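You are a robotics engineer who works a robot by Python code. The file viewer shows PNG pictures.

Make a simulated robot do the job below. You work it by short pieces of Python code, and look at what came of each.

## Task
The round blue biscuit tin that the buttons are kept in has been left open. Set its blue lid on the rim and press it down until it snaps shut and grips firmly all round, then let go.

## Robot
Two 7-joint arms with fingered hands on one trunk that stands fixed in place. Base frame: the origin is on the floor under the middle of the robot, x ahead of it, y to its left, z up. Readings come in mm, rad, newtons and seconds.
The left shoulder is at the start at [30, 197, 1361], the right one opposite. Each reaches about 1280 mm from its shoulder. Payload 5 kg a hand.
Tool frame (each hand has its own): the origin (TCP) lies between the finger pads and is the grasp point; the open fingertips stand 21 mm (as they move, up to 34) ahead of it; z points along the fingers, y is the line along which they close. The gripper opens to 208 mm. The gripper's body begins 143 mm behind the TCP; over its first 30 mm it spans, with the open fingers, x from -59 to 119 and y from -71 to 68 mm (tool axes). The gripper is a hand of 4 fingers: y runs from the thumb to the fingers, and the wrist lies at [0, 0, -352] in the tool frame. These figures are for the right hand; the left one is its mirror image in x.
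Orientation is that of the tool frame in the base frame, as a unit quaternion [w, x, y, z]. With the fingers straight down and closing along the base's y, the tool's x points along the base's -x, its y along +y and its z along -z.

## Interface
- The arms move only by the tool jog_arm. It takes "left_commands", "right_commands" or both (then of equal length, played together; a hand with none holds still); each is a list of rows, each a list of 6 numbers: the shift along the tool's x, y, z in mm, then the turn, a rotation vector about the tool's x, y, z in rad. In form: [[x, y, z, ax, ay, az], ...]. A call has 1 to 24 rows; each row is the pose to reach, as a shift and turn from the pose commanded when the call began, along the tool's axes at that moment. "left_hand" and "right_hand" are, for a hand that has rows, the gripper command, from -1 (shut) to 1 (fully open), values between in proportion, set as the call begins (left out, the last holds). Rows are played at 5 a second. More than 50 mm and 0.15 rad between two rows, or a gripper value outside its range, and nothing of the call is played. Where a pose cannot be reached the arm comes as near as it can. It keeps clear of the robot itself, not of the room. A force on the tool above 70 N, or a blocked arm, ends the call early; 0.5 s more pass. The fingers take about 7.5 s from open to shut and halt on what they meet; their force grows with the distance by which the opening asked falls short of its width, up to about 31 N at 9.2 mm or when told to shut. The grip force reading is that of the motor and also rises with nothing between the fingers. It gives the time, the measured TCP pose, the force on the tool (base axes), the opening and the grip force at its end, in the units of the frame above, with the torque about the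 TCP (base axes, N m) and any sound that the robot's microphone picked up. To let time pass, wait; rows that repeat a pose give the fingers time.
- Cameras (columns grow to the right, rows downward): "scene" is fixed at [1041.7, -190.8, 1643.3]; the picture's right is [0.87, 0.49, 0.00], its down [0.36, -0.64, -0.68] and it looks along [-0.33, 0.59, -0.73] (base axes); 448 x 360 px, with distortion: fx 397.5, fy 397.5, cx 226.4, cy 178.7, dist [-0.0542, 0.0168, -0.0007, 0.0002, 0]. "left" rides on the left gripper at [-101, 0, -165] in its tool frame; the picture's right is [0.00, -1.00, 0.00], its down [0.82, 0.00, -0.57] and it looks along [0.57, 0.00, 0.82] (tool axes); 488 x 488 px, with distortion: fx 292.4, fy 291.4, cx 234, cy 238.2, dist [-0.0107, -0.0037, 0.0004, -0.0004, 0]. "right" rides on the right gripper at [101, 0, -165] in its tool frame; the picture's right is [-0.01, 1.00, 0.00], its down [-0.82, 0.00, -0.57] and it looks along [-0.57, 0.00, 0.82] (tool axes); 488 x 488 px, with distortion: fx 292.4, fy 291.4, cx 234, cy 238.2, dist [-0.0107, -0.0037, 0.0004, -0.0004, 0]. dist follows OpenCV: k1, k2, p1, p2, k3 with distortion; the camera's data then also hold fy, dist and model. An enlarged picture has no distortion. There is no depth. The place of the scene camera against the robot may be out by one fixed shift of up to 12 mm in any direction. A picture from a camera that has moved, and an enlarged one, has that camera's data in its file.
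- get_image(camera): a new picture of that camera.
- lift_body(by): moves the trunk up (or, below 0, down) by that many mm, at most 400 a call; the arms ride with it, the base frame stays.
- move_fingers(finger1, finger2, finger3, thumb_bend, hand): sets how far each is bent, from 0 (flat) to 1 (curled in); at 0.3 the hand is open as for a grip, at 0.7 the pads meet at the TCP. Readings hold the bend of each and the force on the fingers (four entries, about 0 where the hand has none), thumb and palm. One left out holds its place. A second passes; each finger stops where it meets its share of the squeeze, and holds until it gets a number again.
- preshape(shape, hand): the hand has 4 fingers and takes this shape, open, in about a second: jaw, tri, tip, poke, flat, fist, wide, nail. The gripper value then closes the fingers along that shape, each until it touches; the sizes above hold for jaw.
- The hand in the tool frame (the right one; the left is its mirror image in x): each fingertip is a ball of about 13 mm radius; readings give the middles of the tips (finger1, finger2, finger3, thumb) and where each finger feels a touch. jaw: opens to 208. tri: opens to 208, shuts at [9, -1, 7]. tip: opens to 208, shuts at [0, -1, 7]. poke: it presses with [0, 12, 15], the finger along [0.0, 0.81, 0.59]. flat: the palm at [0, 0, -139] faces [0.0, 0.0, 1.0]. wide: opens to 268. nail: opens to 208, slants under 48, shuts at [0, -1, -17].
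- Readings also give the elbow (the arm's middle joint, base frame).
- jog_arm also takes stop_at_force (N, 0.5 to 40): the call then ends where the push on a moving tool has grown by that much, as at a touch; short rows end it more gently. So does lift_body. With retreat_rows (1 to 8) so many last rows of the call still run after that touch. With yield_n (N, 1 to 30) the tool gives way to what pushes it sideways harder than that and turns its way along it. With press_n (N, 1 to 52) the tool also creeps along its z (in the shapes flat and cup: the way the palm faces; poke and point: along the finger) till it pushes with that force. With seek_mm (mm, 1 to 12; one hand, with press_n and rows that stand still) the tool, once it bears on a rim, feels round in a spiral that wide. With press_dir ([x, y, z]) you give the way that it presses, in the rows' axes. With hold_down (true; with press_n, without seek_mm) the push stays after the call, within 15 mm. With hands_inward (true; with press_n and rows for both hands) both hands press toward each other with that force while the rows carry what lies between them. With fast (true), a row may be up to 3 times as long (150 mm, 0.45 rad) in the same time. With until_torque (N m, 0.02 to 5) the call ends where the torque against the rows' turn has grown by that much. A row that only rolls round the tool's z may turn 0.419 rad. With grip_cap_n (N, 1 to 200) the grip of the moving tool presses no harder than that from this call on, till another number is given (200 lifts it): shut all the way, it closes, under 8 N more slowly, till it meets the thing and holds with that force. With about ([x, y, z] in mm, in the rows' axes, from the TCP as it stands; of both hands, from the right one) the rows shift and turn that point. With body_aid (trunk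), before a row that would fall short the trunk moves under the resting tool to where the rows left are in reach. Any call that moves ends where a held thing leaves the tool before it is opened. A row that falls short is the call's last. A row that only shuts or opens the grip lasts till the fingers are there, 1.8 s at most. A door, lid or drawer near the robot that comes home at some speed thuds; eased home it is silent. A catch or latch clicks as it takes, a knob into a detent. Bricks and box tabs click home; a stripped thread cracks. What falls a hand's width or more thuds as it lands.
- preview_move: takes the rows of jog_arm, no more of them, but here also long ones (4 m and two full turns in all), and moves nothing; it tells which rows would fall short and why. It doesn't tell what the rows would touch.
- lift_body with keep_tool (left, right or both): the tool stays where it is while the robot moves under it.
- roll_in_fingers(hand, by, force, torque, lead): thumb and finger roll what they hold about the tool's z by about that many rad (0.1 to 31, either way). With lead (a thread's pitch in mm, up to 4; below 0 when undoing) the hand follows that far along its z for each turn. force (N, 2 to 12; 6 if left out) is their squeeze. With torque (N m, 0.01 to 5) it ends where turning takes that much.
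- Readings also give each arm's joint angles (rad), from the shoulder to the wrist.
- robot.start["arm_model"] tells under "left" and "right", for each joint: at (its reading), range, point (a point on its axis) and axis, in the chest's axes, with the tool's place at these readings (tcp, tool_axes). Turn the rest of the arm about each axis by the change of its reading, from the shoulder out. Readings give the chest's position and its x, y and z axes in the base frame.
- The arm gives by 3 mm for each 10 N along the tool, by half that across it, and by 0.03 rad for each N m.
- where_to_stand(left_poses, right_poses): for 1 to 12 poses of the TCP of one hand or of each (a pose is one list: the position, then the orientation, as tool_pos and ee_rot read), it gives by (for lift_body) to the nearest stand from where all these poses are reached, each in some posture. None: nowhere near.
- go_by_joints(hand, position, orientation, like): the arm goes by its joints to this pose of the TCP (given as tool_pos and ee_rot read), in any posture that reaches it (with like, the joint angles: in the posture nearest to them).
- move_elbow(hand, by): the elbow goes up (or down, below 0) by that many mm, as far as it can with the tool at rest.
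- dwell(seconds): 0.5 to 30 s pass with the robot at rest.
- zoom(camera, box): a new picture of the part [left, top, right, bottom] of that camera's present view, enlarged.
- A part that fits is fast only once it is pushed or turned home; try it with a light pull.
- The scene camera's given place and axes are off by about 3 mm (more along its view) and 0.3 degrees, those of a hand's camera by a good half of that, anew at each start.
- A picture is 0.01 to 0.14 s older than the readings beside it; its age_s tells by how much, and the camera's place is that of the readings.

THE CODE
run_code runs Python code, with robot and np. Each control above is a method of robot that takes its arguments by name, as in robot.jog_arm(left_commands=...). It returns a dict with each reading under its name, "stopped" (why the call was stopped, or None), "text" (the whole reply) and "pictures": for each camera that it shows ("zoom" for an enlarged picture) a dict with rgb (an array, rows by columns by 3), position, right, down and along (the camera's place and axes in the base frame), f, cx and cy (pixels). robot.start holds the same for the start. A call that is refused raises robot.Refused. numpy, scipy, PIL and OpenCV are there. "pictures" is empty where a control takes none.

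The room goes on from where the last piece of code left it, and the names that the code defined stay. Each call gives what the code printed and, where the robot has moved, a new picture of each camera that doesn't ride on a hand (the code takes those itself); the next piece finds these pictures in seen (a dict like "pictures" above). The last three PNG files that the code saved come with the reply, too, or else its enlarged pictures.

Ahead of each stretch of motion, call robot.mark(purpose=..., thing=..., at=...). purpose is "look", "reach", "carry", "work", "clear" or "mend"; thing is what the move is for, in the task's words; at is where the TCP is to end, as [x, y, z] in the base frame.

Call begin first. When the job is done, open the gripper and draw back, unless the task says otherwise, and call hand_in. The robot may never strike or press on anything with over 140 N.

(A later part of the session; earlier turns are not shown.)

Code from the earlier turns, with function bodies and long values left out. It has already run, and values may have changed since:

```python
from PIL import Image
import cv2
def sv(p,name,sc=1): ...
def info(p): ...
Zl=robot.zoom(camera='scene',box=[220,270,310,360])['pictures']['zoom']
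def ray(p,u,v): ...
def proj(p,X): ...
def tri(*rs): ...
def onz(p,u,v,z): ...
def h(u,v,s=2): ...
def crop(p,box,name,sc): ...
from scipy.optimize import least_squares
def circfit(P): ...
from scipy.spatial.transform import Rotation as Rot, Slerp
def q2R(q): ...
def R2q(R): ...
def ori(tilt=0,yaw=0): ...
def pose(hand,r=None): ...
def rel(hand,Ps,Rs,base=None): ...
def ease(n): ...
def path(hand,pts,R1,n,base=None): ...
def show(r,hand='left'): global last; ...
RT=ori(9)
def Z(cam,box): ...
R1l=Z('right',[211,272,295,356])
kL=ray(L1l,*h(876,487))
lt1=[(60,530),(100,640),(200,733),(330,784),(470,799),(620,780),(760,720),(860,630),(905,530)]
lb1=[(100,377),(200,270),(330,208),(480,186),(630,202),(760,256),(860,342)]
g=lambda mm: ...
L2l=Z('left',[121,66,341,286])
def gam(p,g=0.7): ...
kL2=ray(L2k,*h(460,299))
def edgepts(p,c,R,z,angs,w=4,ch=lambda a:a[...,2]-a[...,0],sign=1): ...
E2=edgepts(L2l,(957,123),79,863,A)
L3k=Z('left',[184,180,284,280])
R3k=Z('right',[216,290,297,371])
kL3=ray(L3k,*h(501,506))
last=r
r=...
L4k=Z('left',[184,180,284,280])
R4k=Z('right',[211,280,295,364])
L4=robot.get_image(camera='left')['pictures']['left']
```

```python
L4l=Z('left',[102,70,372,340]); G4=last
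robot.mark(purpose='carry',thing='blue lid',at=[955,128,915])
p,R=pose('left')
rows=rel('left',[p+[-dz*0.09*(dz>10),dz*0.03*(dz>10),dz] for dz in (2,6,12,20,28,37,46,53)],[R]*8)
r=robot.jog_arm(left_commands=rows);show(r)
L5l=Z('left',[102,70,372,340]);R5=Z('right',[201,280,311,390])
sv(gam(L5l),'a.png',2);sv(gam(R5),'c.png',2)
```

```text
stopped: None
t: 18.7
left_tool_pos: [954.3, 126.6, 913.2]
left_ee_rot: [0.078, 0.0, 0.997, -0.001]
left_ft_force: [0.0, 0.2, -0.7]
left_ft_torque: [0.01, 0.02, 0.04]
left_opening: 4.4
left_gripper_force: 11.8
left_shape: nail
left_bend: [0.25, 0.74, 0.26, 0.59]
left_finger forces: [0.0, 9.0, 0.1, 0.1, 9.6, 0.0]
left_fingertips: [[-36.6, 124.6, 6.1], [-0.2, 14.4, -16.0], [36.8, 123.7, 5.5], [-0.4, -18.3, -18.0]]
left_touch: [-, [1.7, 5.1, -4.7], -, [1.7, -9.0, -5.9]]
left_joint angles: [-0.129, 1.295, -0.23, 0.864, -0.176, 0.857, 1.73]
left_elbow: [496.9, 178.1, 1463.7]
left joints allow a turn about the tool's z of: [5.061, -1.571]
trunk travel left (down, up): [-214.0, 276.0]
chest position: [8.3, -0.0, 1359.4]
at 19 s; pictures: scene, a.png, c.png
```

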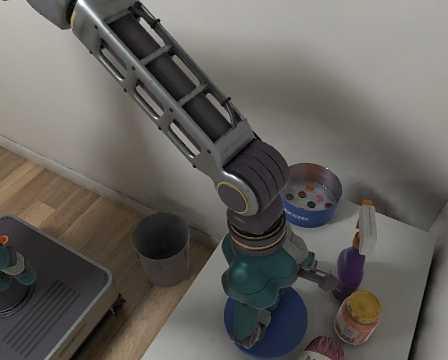

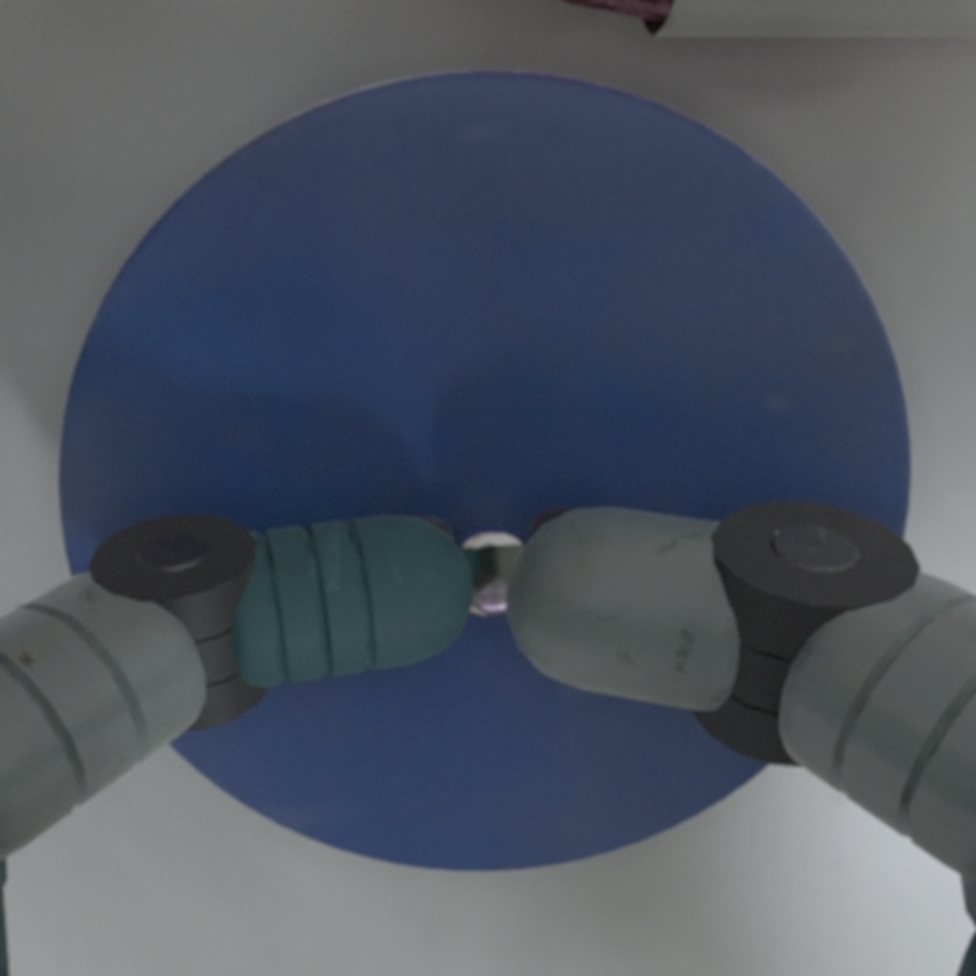

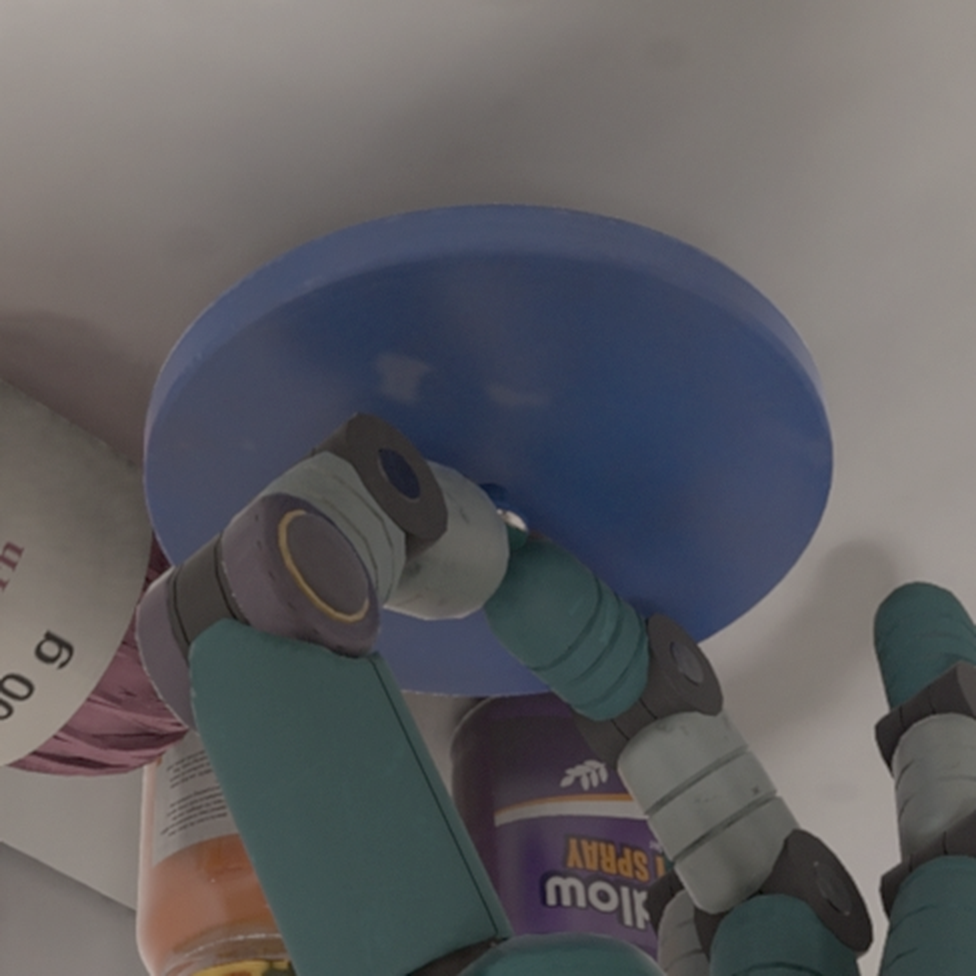

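```python
def nrm(a,b): 
    n=np.array([np.tan(np.radians(a)),np.tan(np.radians(b)),1]);return n/np.linalg.norm(n)
def res_circle(p,E,c,n,R):
    out=[]
    for uv in E:
        o,d=ray(p,*uv);X=o+d*((c-o)@n)/(d@n);out.append(np.linalg.norm(X-c)-R)
    return np.array(out)
def fit5(p,E,c0,R):
    r=least_squares(lambda q:res_circle(p,E,q[:3],nrm(q[3],q[4]),R),[*c0,0,0],loss='soft_l1',f_scale=.15);return r.x,np.std(r.fun),len(E)
def draw(p,E,name,s=2):
    im=cv2.resize(gam(p)['rgb'],None,fx=s,fy=s,interpolation=cv2.INTER_CUBIC)
    for u,v in E: cv2.circle(im,(int(round((u+.5)*s-.5)),int(round((v+.5)*s-.5))),2,(255,255,0),-1)
    Image.fromarray(im).save(name)
AH=np.radians(np.r_[np.arange(-78,79,3),np.arange(140,221,3)])
print('hover',fit5(L2l,E2,(959,124,863),79.2))
E4=edgepts(L4l,(958,124),79,863,AH,w=5);print('grasp',fit5(L4l,E4,(959,124,863),79.2),G4['left_tool_pos'])
E5=edgepts(L5l,(953,125),79,910,AH,w=6);print('lift',fit5(L5l,E5,(953,125,910),79.2),last['left_tool_pos'])
draw(L5l,E5,'a.png')
def rfit(p,top,bot,c0,R=78.6,Rb=77.7,H=14.5):
    T=[h(*x) for x in top];B=[h(*x) for x in bot]
    f=lambda q:np.r_[res_circle(p,T,q[:3],nrm(q[3],q[4]),R),res_circle(p,B,q[:3]-H*nrm(q[3],q[4]),nrm(q[3],q[4]),Rb)]
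    r=least_squares(f,[*c0,0,0]);return r.x,np.std(r.fun)
print('R table',rfit(R1l,lt1,lb1,(956,123,864)))
print('R lifted',rfit(R5,[(144,480),(160,548),(400,690),(470,696),(545,691),(720,634),(790,570),(832,470)],[(175,352),(250,272),(370,220),(490,204),(620,217),(720,259),(795,335)],(951,124,911)))
```

```text
hover (array([959.9 , 123.74, 863.19,  -0.02,  -0.21]), np.float64(0.07177955767805413), 67)
grasp (array([958.5 , 123.09, 864.57,   0.09,  -0.08]), np.float64(0.08193319355346183), 80) [960.0, 126.1, 861.9]
lift (array([954.1 , 124.97, 906.99,  -0.62,  -1.5 ]), np.float64(0.09065235266689871), 80) [954.3, 126.6, 913.2]
R table (array([955.86, 123.59, 863.51,  -0.4 ,   0.39]), np.float64(0.4266962828699731))
R lifted (array([951.5 , 119.87, 911.75,  -1.  ,  -0.96]), np.float64(0.2934785728686961))
at 19 s; pictures: a.png
```

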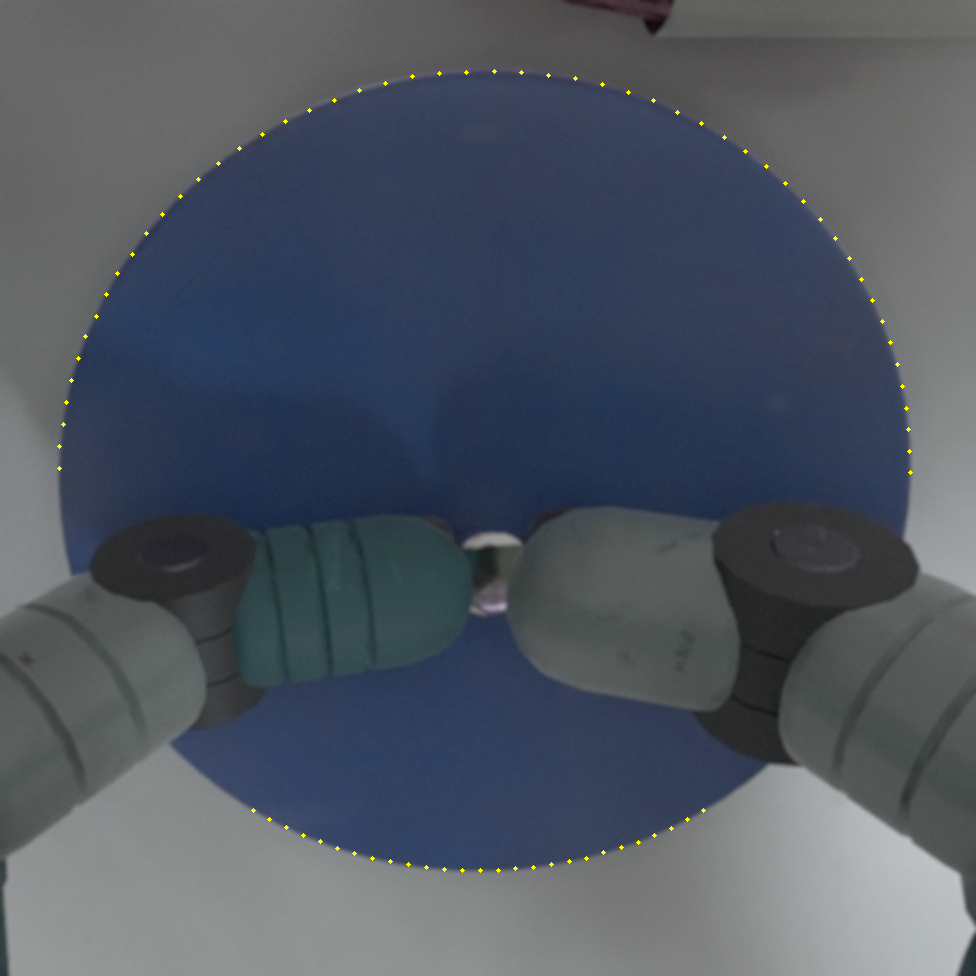

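```python
r=robot.zoom(camera='left',box=[196,185,277,266]);L5k=r['pictures']['zoom'];print(r['text'])
R5k=Z('right',[218,298,299,379]);S5k=Z('scene',[230,295,305,355])
crop(gam(L5k,.6),(94,94,394,394),'a.png',3.2);crop(gam(R5k,.6),(164,164,324,324),'b.png',6);sv(gam(S5k),'c.png',2)
L5b=Z('left',[102,70,372,340]);print(fit5(L5b,edgepts(L5b,(954,125),79,907,AH,w=6),(953,125,910),79.2))
```

```text
6.00 times; it has an f, cx and cy of its own
(array([954.08, 124.98, 907.09,  -0.71,  -1.44]), np.float64(0.07345228624644484), 80)
at 19 s; pictures: a.png, b.png, c.png
```

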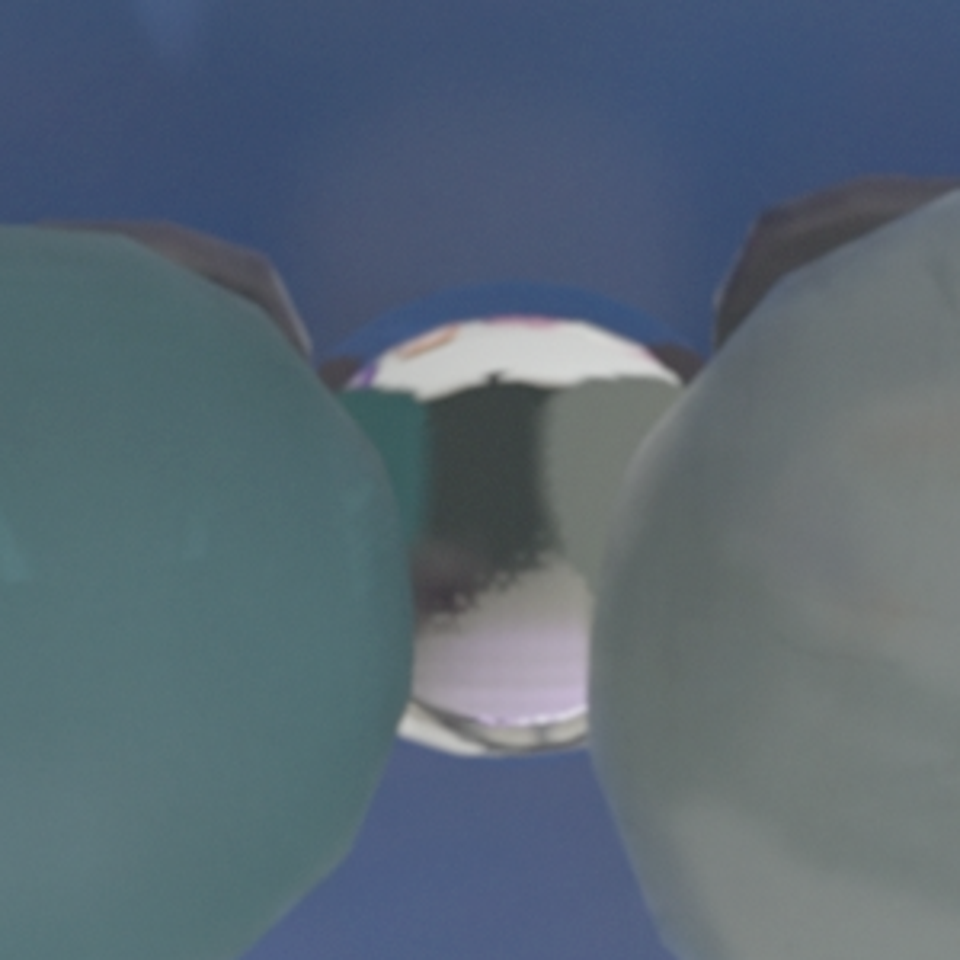

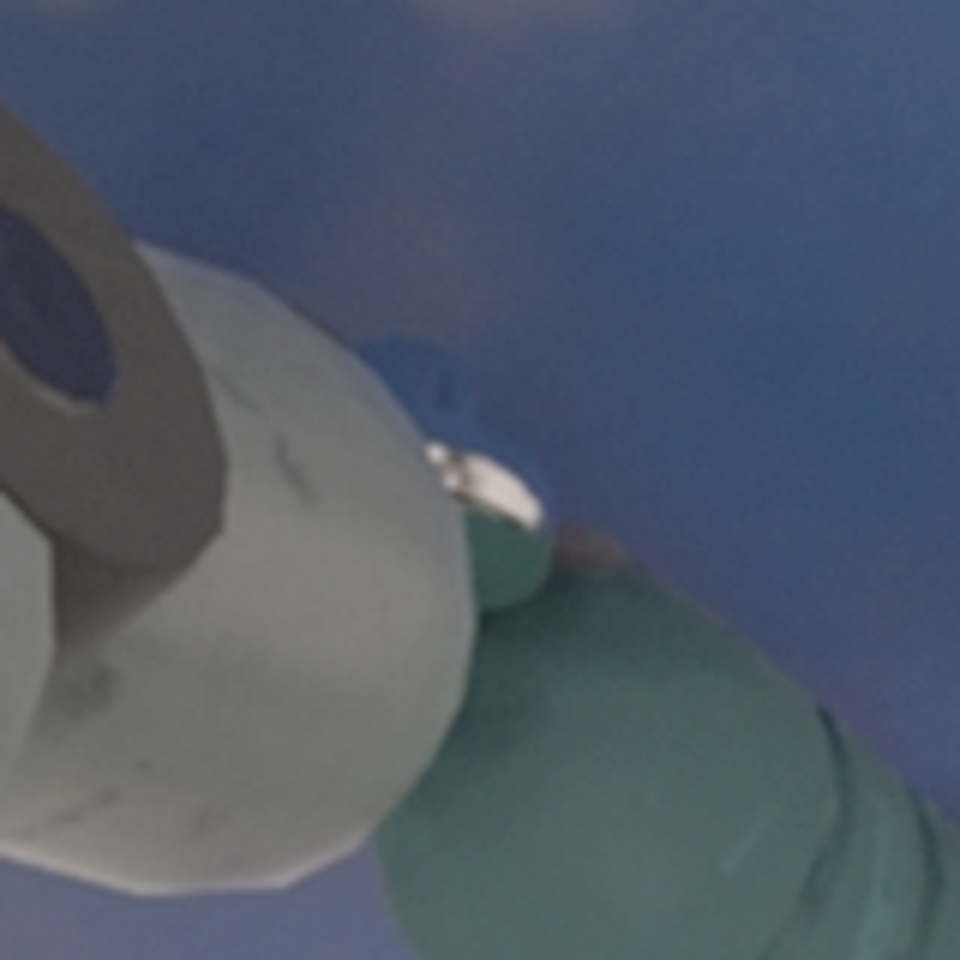

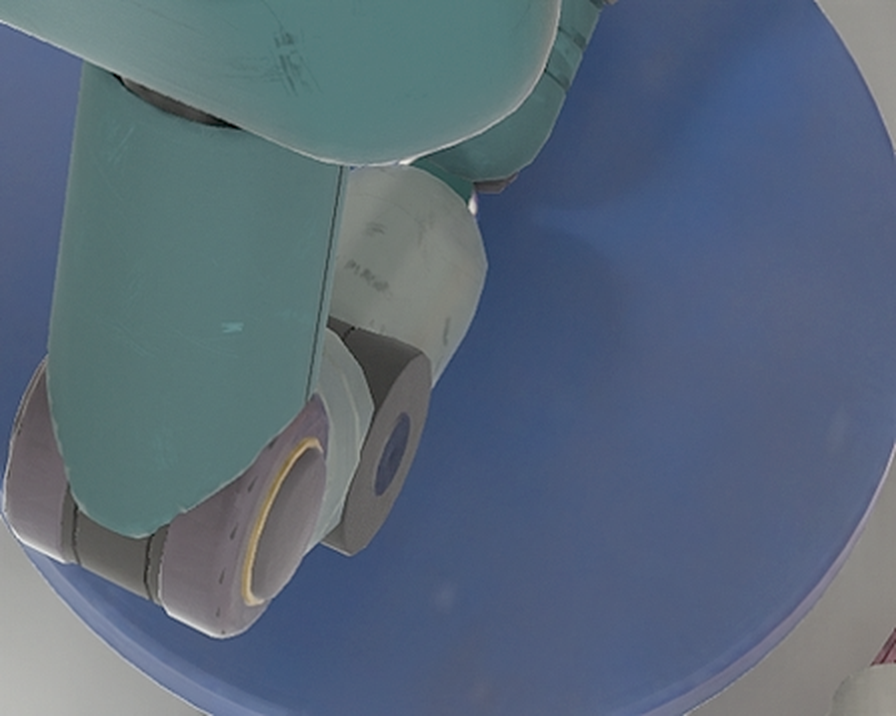

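```python
p,R=pose('left')
RL=Rot.from_rotvec(np.radians([-1.3,0.7,0]))*R
robot.mark(purpose='carry',thing='blue lid',at=[909,469,950])
r=robot.jog_arm(left_commands=path('left',[[934,185,955],[912,300,976],[908,420,965],[908.8,469,950]],RL,20));show(r)
L6l=Z('left',[102,70,372,340]);R6t=Z('right',[312,336,396,420]);S6t=Z('scene',[268,150,350,232])
E6=edgepts(L6l,(908.6,467.3),79,944,AH,w=6);print(fit5(L6l,E6,(908,467,944),79.2))
draw(L6l,E6,'a.png');sv(gam(R6t),'b.png',2);sv(gam(S6t),'c.png',2)
```

```text
stopped: stopped in row 11 (left hand): the held thing left the tool; the commanded pose is now the measured one
t: 21.2
left_tool_pos: [911.6, 291.9, 976.2]
left_ee_rot: [0.077, 0.0, 0.997, -0.007]
left_ft_force: [-0.3, 0.2, -0.3]
left_ft_torque: [-0.09, 0.03, 0.01]
left_opening: 0.0
left_gripper_force: 6.4
left_shape: nail
left_bend: [0.25, 0.76, 0.25, 0.86]
left_finger forces: [0.0, 0.1, 0.0, 0.0, 0.0, 0.1]
left_fingertips: [[-36.6, 124.6, 6.1], [0.0, 9.0, -17.9], [36.8, 123.7, 5.5], [0.6, -14.4, -19.3]]
left_joint angles: [0.014, 1.045, -0.225, 1.108, -0.164, 0.803, 1.536]
left_elbow: [463.1, 283.4, 1549.1]
left joints allow a turn about the tool's z of: [4.887, -1.92]
trunk travel left (down, up): [-213.0, 277.0]
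chest position: [5.9, 0.0, 1358.9]
stopped in row 11 (left hand): the held thing left the tool; the commanded pose is now the measured one
numpy/_core/_methods.py:222: RuntimeWarning: Degrees of freedom <= 0 for slice
  ret = _var(a, axis=axis, dtype=dtype, out=out, ddof=ddof,
numpy/_core/_methods.py:180: RuntimeWarning: invalid value encountered in divide
  arrmean = um.true_divide(arrmean, div, out=arrmean,
numpy/_core/_methods.py:214: RuntimeWarning: invalid value encountered in scalar divide
  ret = ret.dtype.type(ret / rcount)
(array([908., 467., 944.,   0.,   0.]), np.float64(nan), 0)
at 21 s; pictures: scene, a.png, b.png, c.png
```

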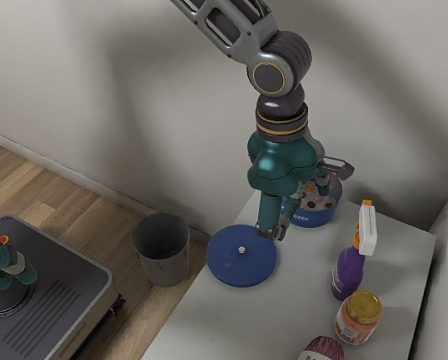

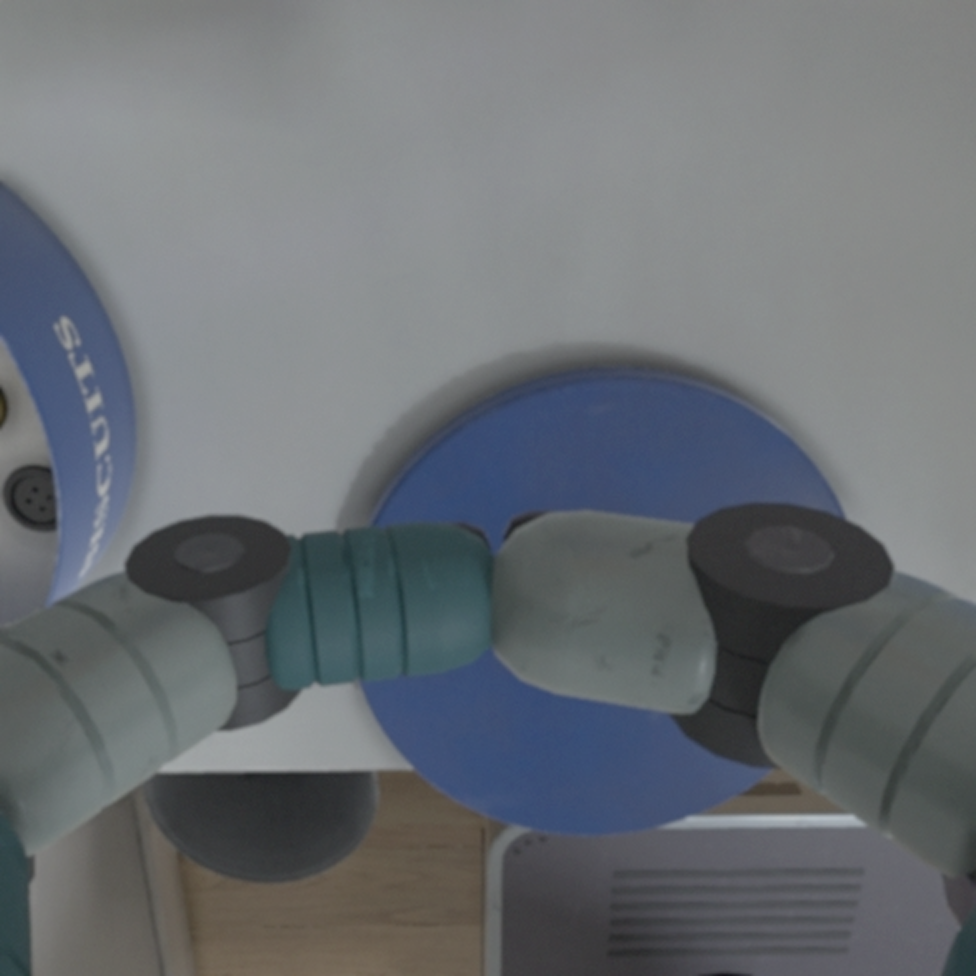

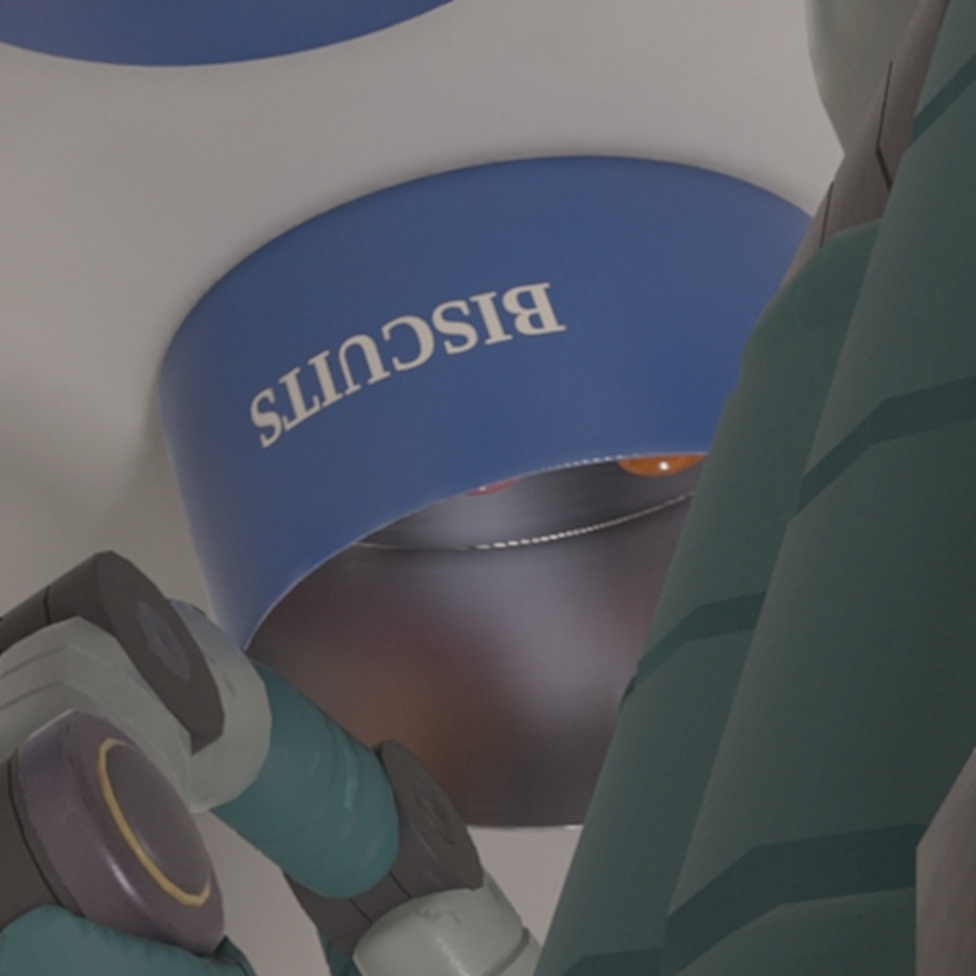

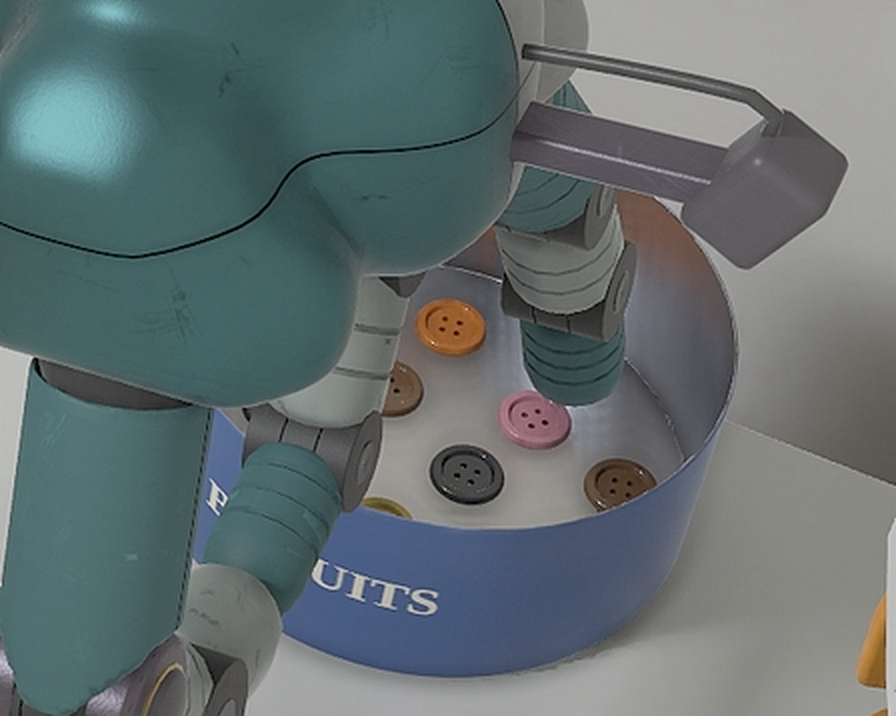

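```python
import time; time.sleep(1)
R7=robot.get_image(camera='right')['pictures']['right'];S7l=Z('scene',[200,215,284,295]);L7=robot.get_image(camera='left')['pictures']['left']
R7l=Z('right',[284,272,368,356])
sv(gam(R7l),'a.png',2);sv(gam(S7l),'b.png',2);sv(gam(L7),'c.png',2)
```

```text
at 21 s; pictures: a.png, b.png, c.png
```

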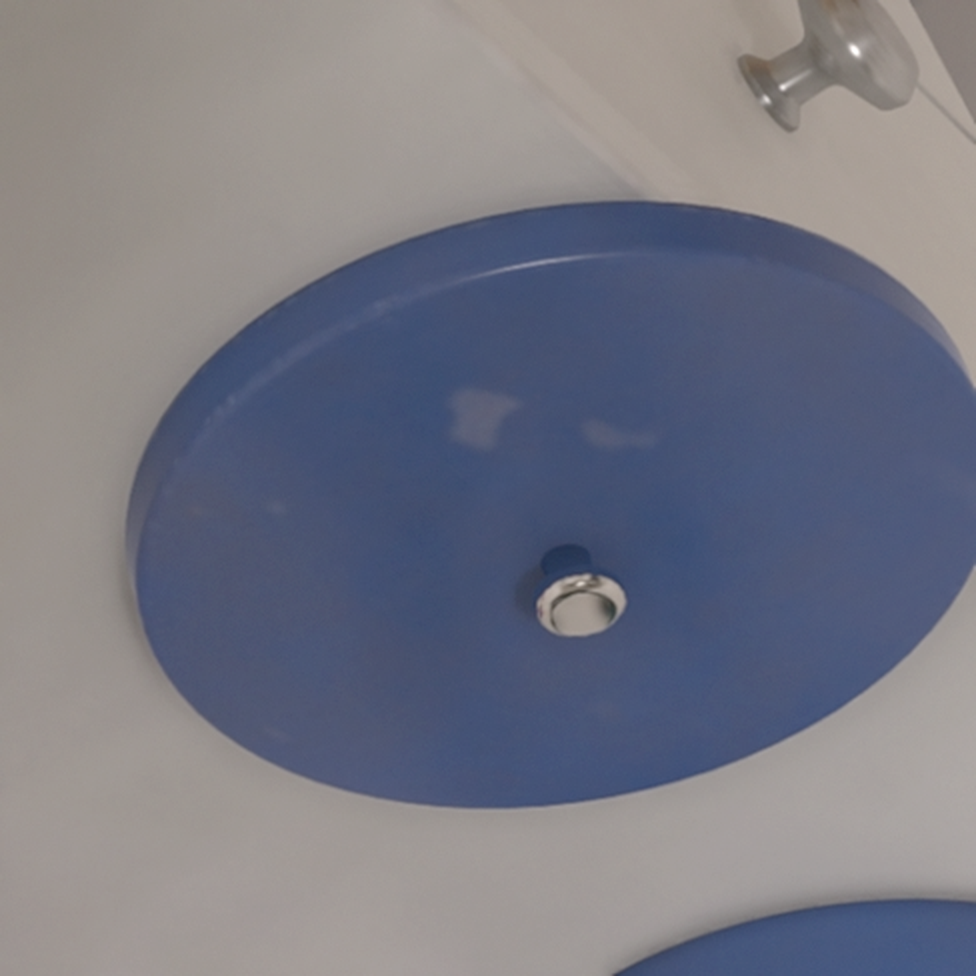

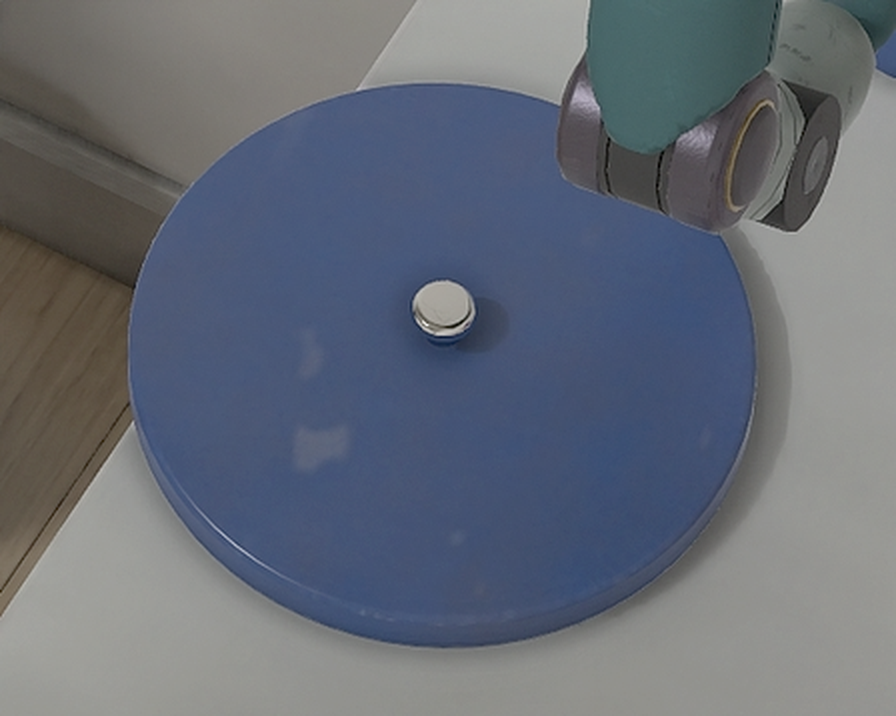

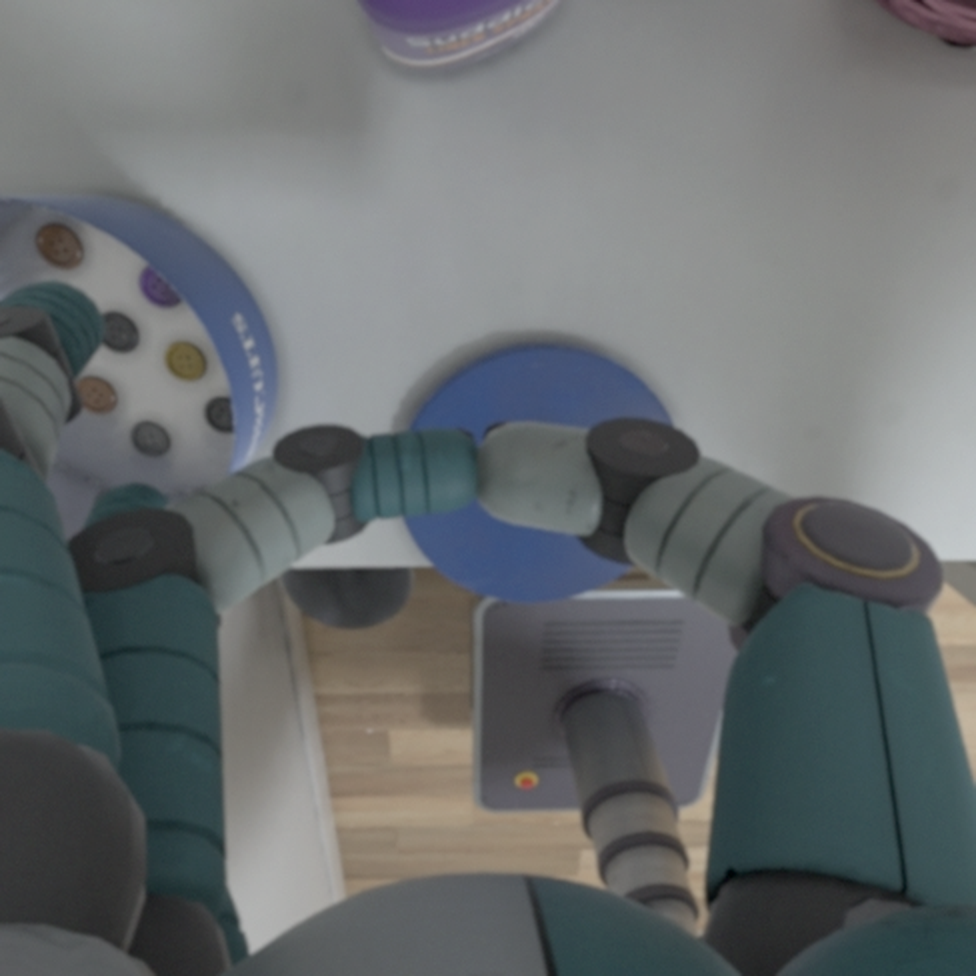

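```python
print('knob',onz(R7l,*h(583,612),877),onz(S7l,*h(444,304),877),'old',onz(R1l,*h(486,600),877),onz(Zl,*h(458,416),877))
L7l=Z('left',[190,160,350,320])
E7=edgepts(L7l,(836,252),79,862,np.radians(np.r_[np.arange(100,215,3)]),w=8)
E7b=edgepts(L7l,(836,252),79,850,np.radians(np.r_[np.arange(-50,50,3)]),w=8)
draw(L7l,np.r_[E7,E7b],'a.png')
f=lambda q:np.r_[res_circle(L7l,E7,np.r_[q[:2],863.2],nrm(0,0),q[2]),res_circle(L7l,E7b,np.r_[q[:2],851],nrm(0,0),q[2])]
s=least_squares(f,[836,252,79],loss='soft_l1',f_scale=.2);print(s.x,np.std(s.fun))
print('edge',onz(L7,*h(350,568),850),onz(L7,*h(700,563),850),'spray',onz(L7,*h(440,72),850))
for t in (0,2,4):
    l=rel('left',[[836,252,900],[836,252,868],[840,270,975],[908,468,970],[908,468,925]],[ori(t)]*5)
    print(t,robot.preview_move(left_commands=l)['text'])
```

```text
knob [838.96 251.73 877.  ] [831.93 254.49 877.  ] old [956.36 123.77 877.  ] [954.66 126.99 877.  ]
[839.25 250.01  79.19] 0.9626067414717084
edge [777.5  362.99 850.  ] [779.82 144.5  850.  ] spray [1035.71  302.67  850.  ]
0 every row is in reach
left fingertips at the last pose, as now bent (base frame): [[947.0, 591.0, 919.0], [909.0, 476.0, 943.0], [873.0, 592.0, 919.0], [909.0, 453.0, 944.0]]
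2 every row is in reach
left fingertips at the last pose, as now bent (base frame): [[947.0, 591.0, 920.0], [909.0, 476.0, 943.0], [873.0, 592.0, 917.0], [909.0, 453.0, 944.0]]
4 every row is in reach
left fingertips at the last pose, as now bent (base frame): [[947.0, 591.0, 921.0], [908.0, 476.0, 943.0], [873.0, 592.0, 916.0], [908.0, 453.0, 944.0]]
at 21 s; pictures: scene, a.png
```

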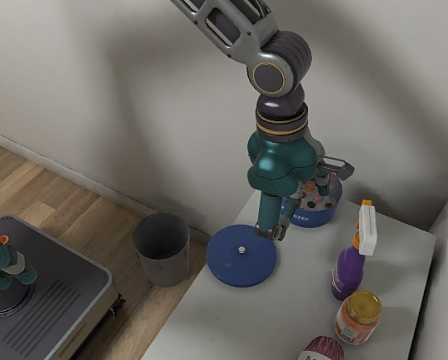

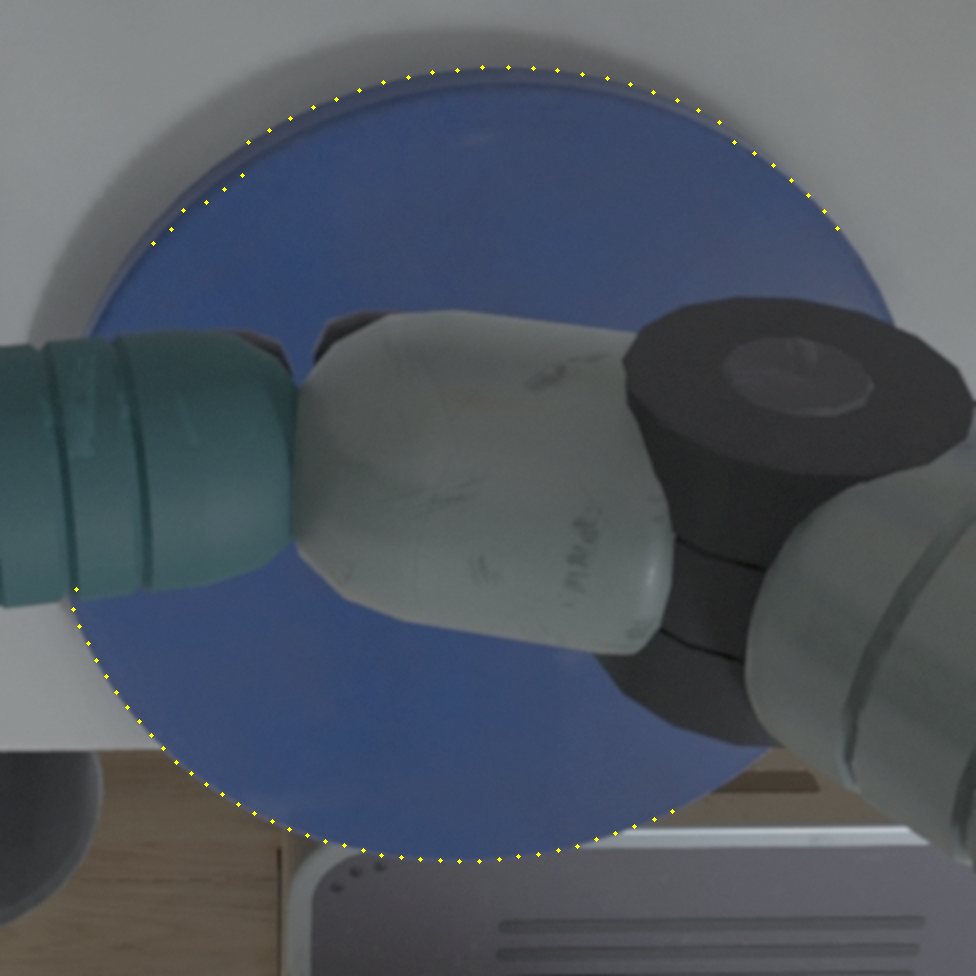

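```python
AM=robot.start['arm_model']['left']
def fk(q):
    T=np.eye(4)
    for i in range(7):
        Ri=Rot.from_rotvec(np.array(AM['axis'][i])*(q[i]-AM['at'][i])).as_matrix();pt=np.array(AM['point'][i])
        M=np.eye(4);M[:3,:3]=Ri;M[:3,3]=pt-Ri@pt;T=T@M
    return (T@np.r_[AM['tcp'],1])[:3]+np.array(last['chest position']),T[:3,:3]@np.array(AM['tool_axes']).T
q0=np.array(last['left_joint angles']);print(fk(q0)[0],last['left_tool_pos'])
def ik(P,R):
    f=lambda q:np.r_[fk(q)[0]-P,300*(Rot.from_matrix(fk(q)[1])*R.inv()).as_rotvec(),0.3*(q-q0)]
    s=least_squares(f,q0);return s.x,np.abs(s.fun[:6]).max()
for t in (0,1,2,3):
    print(t,ik(np.array([909,468,935]),ori(t)),ik(np.array([909,468,970]),ori(t)))
for x in (920,930,940): print(x,ik(np.array([x,468,935]),ori(0)))
```

```text
[909.96 290.92 985.87] [911.6, 291.9, 976.2]
0 (array([ 0.28,  1.41, -0.2 ,  0.29, -0.14,  1.34,  1.29]), np.float64(0.005468776343225537)) (array([ 0.27,  1.34, -0.2 ,  0.36, -0.14,  1.34,  1.29]), np.float64(0.003192034851606546))
1 (array([ 0.27,  1.34, -0.2 ,  0.44, -0.14,  1.25,  1.3 ]), np.float64(0.00200783765645368)) (array([ 0.26,  1.29, -0.2 ,  0.47, -0.14,  1.27,  1.3 ]), np.float64(0.0017072702060557175))
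2 (array([ 0.27,  1.3 , -0.2 ,  0.52, -0.14,  1.19,  1.3 ]), np.float64(0.0013183383992946785)) (array([ 0.25,  1.25, -0.2 ,  0.55, -0.14,  1.21,  1.3 ]), np.float64(0.0011927412658675072))
3 (array([ 0.26,  1.27, -0.2 ,  0.59, -0.14,  1.13,  1.3 ]), np.float64(0.0009730768015405746)) (array([ 0.25,  1.22, -0.2 ,  0.61, -0.14,  1.16,  1.31]), np.float64(0.0009043827403948246))
920 (array([ 0.29,  1.46, -0.16,  0.19, -0.18,  1.38,  1.29]), np.float64(4.327375676145561))
930 (array([ 0.29,  1.46, -0.16,  0.19, -0.18,  1.36,  1.29]), np.float64(8.832444356168887))
940 (array([ 0.29,  1.46, -0.16,  0.19, -0.17,  1.35,  1.3 ]), np.float64(13.347086245039236))
at 21 s; pictures: none, as the robot has not moved
```

```python
RG=ori(4,30)
robot.mark(purpose='mend',thing='blue lid',at=[839,250,912])
r=robot.preshape(shape='jaw',hand='left');last=r;print(r['left_opening'],r['left_fingertips'],r['left_tool_pos'])
r=robot.jog_arm(left_commands=path('left',[[872,268,970],[846,253,945],[839,250,912]],RG,10),left_hand=g(178),grip_cap_n=20);show(r)
L8=robot.get_image(camera='left')['pictures']['left'];L8l=Z('left',[104,40,364,300]);R8=Z('right',[265,255,395,385])
E8=edgepts(L8l,(840,250),79,863,np.radians(np.arange(0,360,4)),w=6);print(fit5(L8l,E8,(840,250,863),79.2))
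sv(gam(L8),'a.png',2);draw(L8l,E8,'b.png');sv(gam(R8),'c.png',2)
```

```text
199.2 [[-37.4, 116.2, 9.1], [0.5, 106.4, 12.7], [36.9, 116.1, 8.0], [0.6, -113.1, 8.1]] [911.6, 291.8, 976.2]
stopped: None
t: 24.7
left_tool_pos: [841.1, 249.5, 912.8]
left_ee_rot: [0.035, -0.257, 0.966, 0.008]
left_ft_force: [-0.7, -0.4, 0.4]
left_ft_torque: [0.01, -0.01, -0.01]
left_opening: 177.2
left_gripper_force: 0.0
left_shape: jaw
left_bend: [0.36, 0.36, 0.36, 0.36]
left_finger forces: [0.0, 0.0, 0.1, 0.1, 0.0, 0.0]
left_fingertips: [[-37.0, 100.6, 8.8], [-0.1, 100.8, 9.4], [37.2, 100.8, 8.4], [0.1, -104.5, 6.8]]
left_joint angles: [-0.138, 1.089, -0.403, 1.286, -0.037, 0.712, 2.066]
left_elbow: [468.4, 217.9, 1551.6]
left joints allow a turn about the tool's z of: [5.585, -1.396]
trunk travel left (down, up): [-213.0, 277.0]
chest position: [7.5, 0.6, 1360.6]
(array([839.16, 251.41, 862.97,   0.91,  -0.06]), np.float64(0.22332473407078895), 90)
at 25 s; pictures: scene, a.png, b.png, c.png
```

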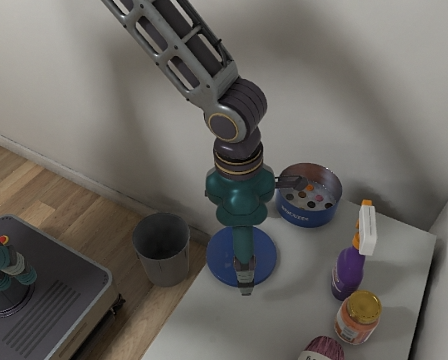

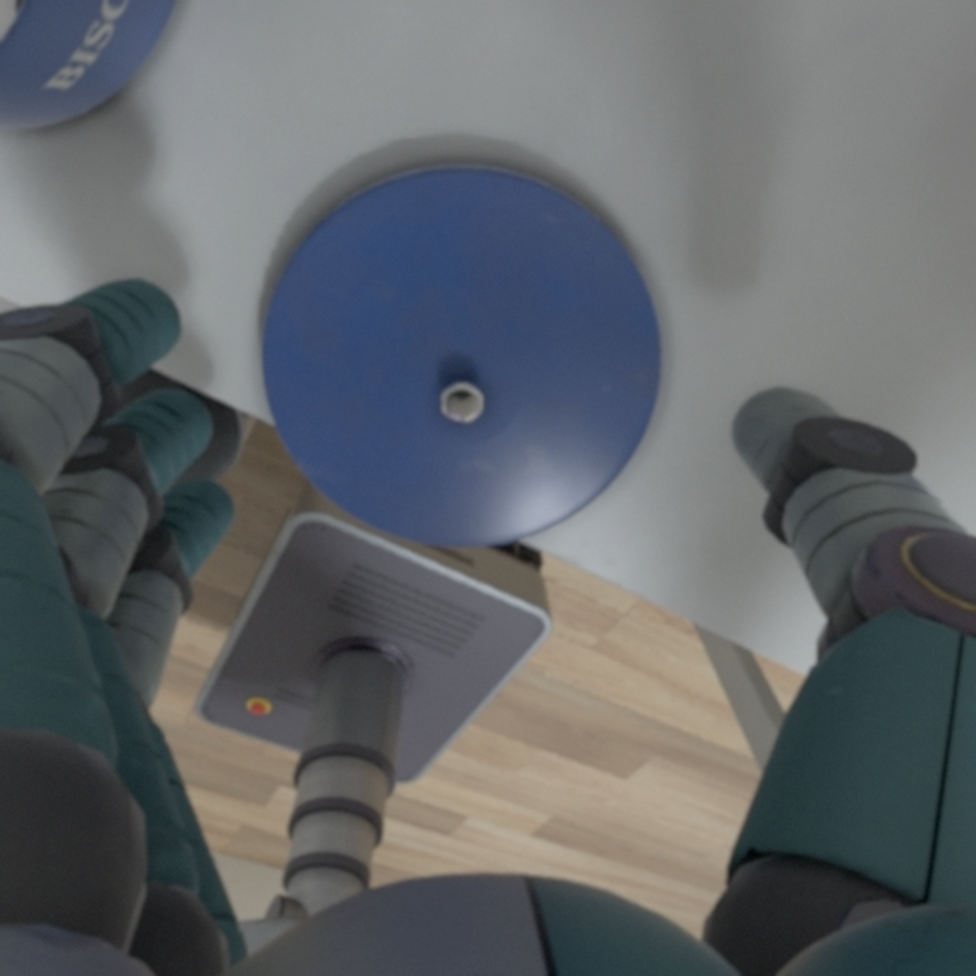

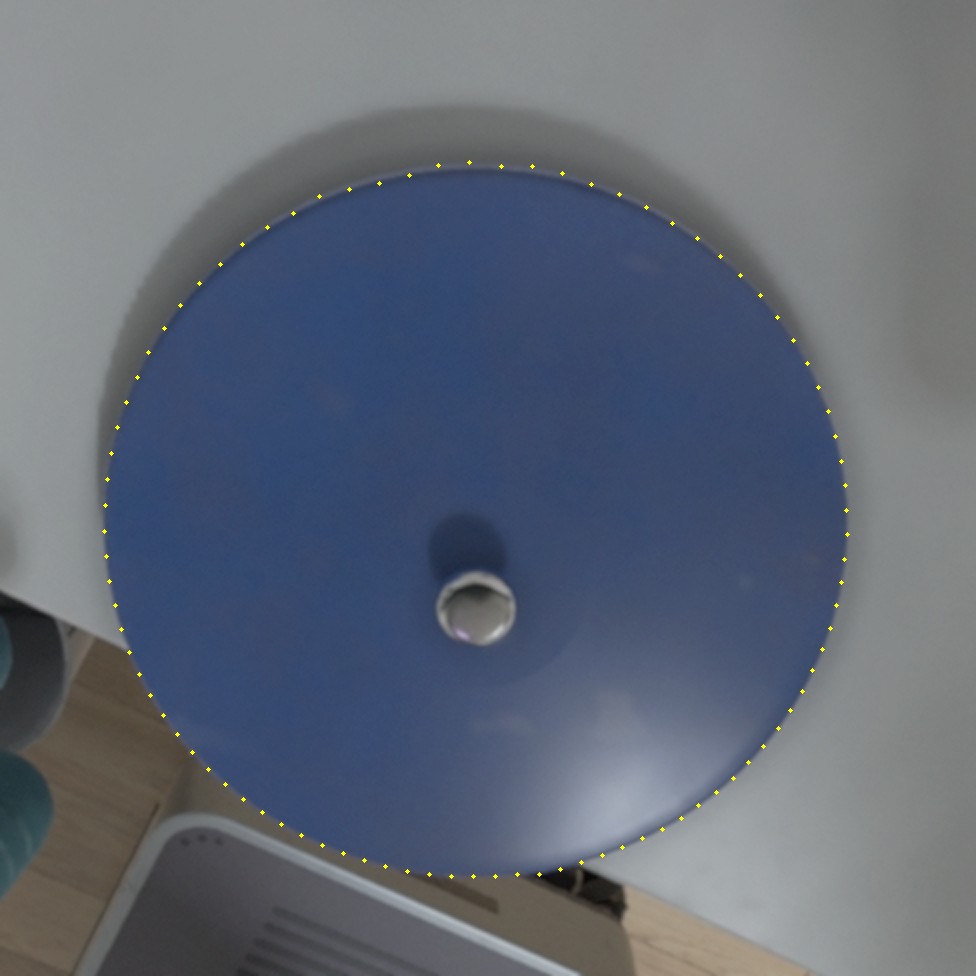

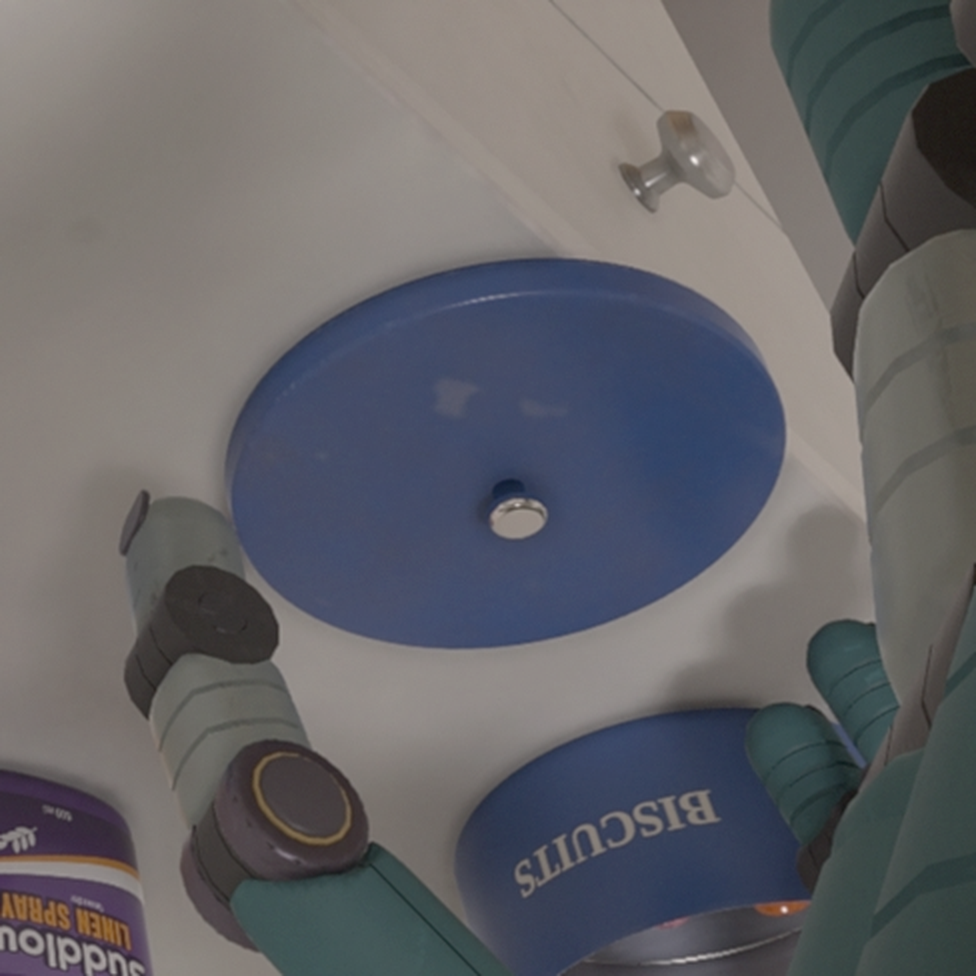

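```python
robot.mark(purpose='mend',thing='blue lid',at=[837,253,872])
r=robot.jog_arm(left_commands=path('left',[[837.5,252.7,893],[836.6,253.2,874]],RG,5));last=r
print(r['left_tool_pos'],r['left_ft_force'],r['left_finger forces'])
r=robot.jog_arm(left_commands=[[0]*6]*4,press_n=4);last=r
print(r['left_tool_pos'],r['left_ft_force'],r['left_finger forces'],r['left_fingertips'])
if r['left_ft_force'][2]>1.5:
    r=robot.jog_arm(left_commands=[[0]*6]*10,left_hand=-1,grip_cap_n=14,press_n=4)
show(r)
L9l=Z('left',[74,60,394,380]);R9=Z('right',[265,255,395,385]);G9=r
sv(gam(L9l),'a.png',2);sv(gam(R9),'c.png',2)
```

```text
[833.3, 253.7, 872.5] [-0.3, -0.2, -0.8] [0.0, 0.1, 0.0, 0.1, 0.0, 0.0]
[835.1, 254.4, 872.8] [0.1, 0.1, 3.2] [0.1, 2.6, 0.1, 0.0, 1.1, 0.0] [[-37.0, 100.6, 8.8], [-0.1, 102.6, 8.5], [37.2, 100.8, 8.4], [0.1, -104.5, 6.8]]
stopped: None
t: 30.8
left_tool_pos: [834.5, 254.0, 873.1]
left_ee_rot: [0.034, -0.261, 0.965, 0.011]
left_ft_force: [-0.9, 0.7, 3.7]
left_mean force: [-0.76, 0.68, 4.56]
left_ft_torque: [0.11, 0.05, 0.0]
left_opening: 143.9
left_gripper_force: 13.7
left_shape: jaw
left_bend: [0.44, 0.41, 0.43, 0.41]
left_finger forces: [4.2, 7.8, 5.0, 0.0, 14.4, 0.0]
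left_fingertips: [[-37.7, 79.6, 7.8], [0.5, 88.8, 8.2], [36.7, 82.0, 7.8], [0.1, -93.6, 6.5]]
left_touch: [[-33.4, 71.0, 13.5], [2.7, 85.6, 14.9], [32.4, 73.0, 8.1], [-1.4, -82.2, 10.8]]
left_joint angles: [-0.119, 1.141, -0.405, 1.276, -0.026, 0.672, 2.066]
left_elbow: [480.2, 218.6, 1528.2]
left joints allow a turn about the tool's z of: [5.585, -1.396]
trunk travel left (down, up): [-213.0, 277.0]
chest position: [7.1, 0.5, 1360.6]
at 31 s; pictures: scene, a.png, c.png
```

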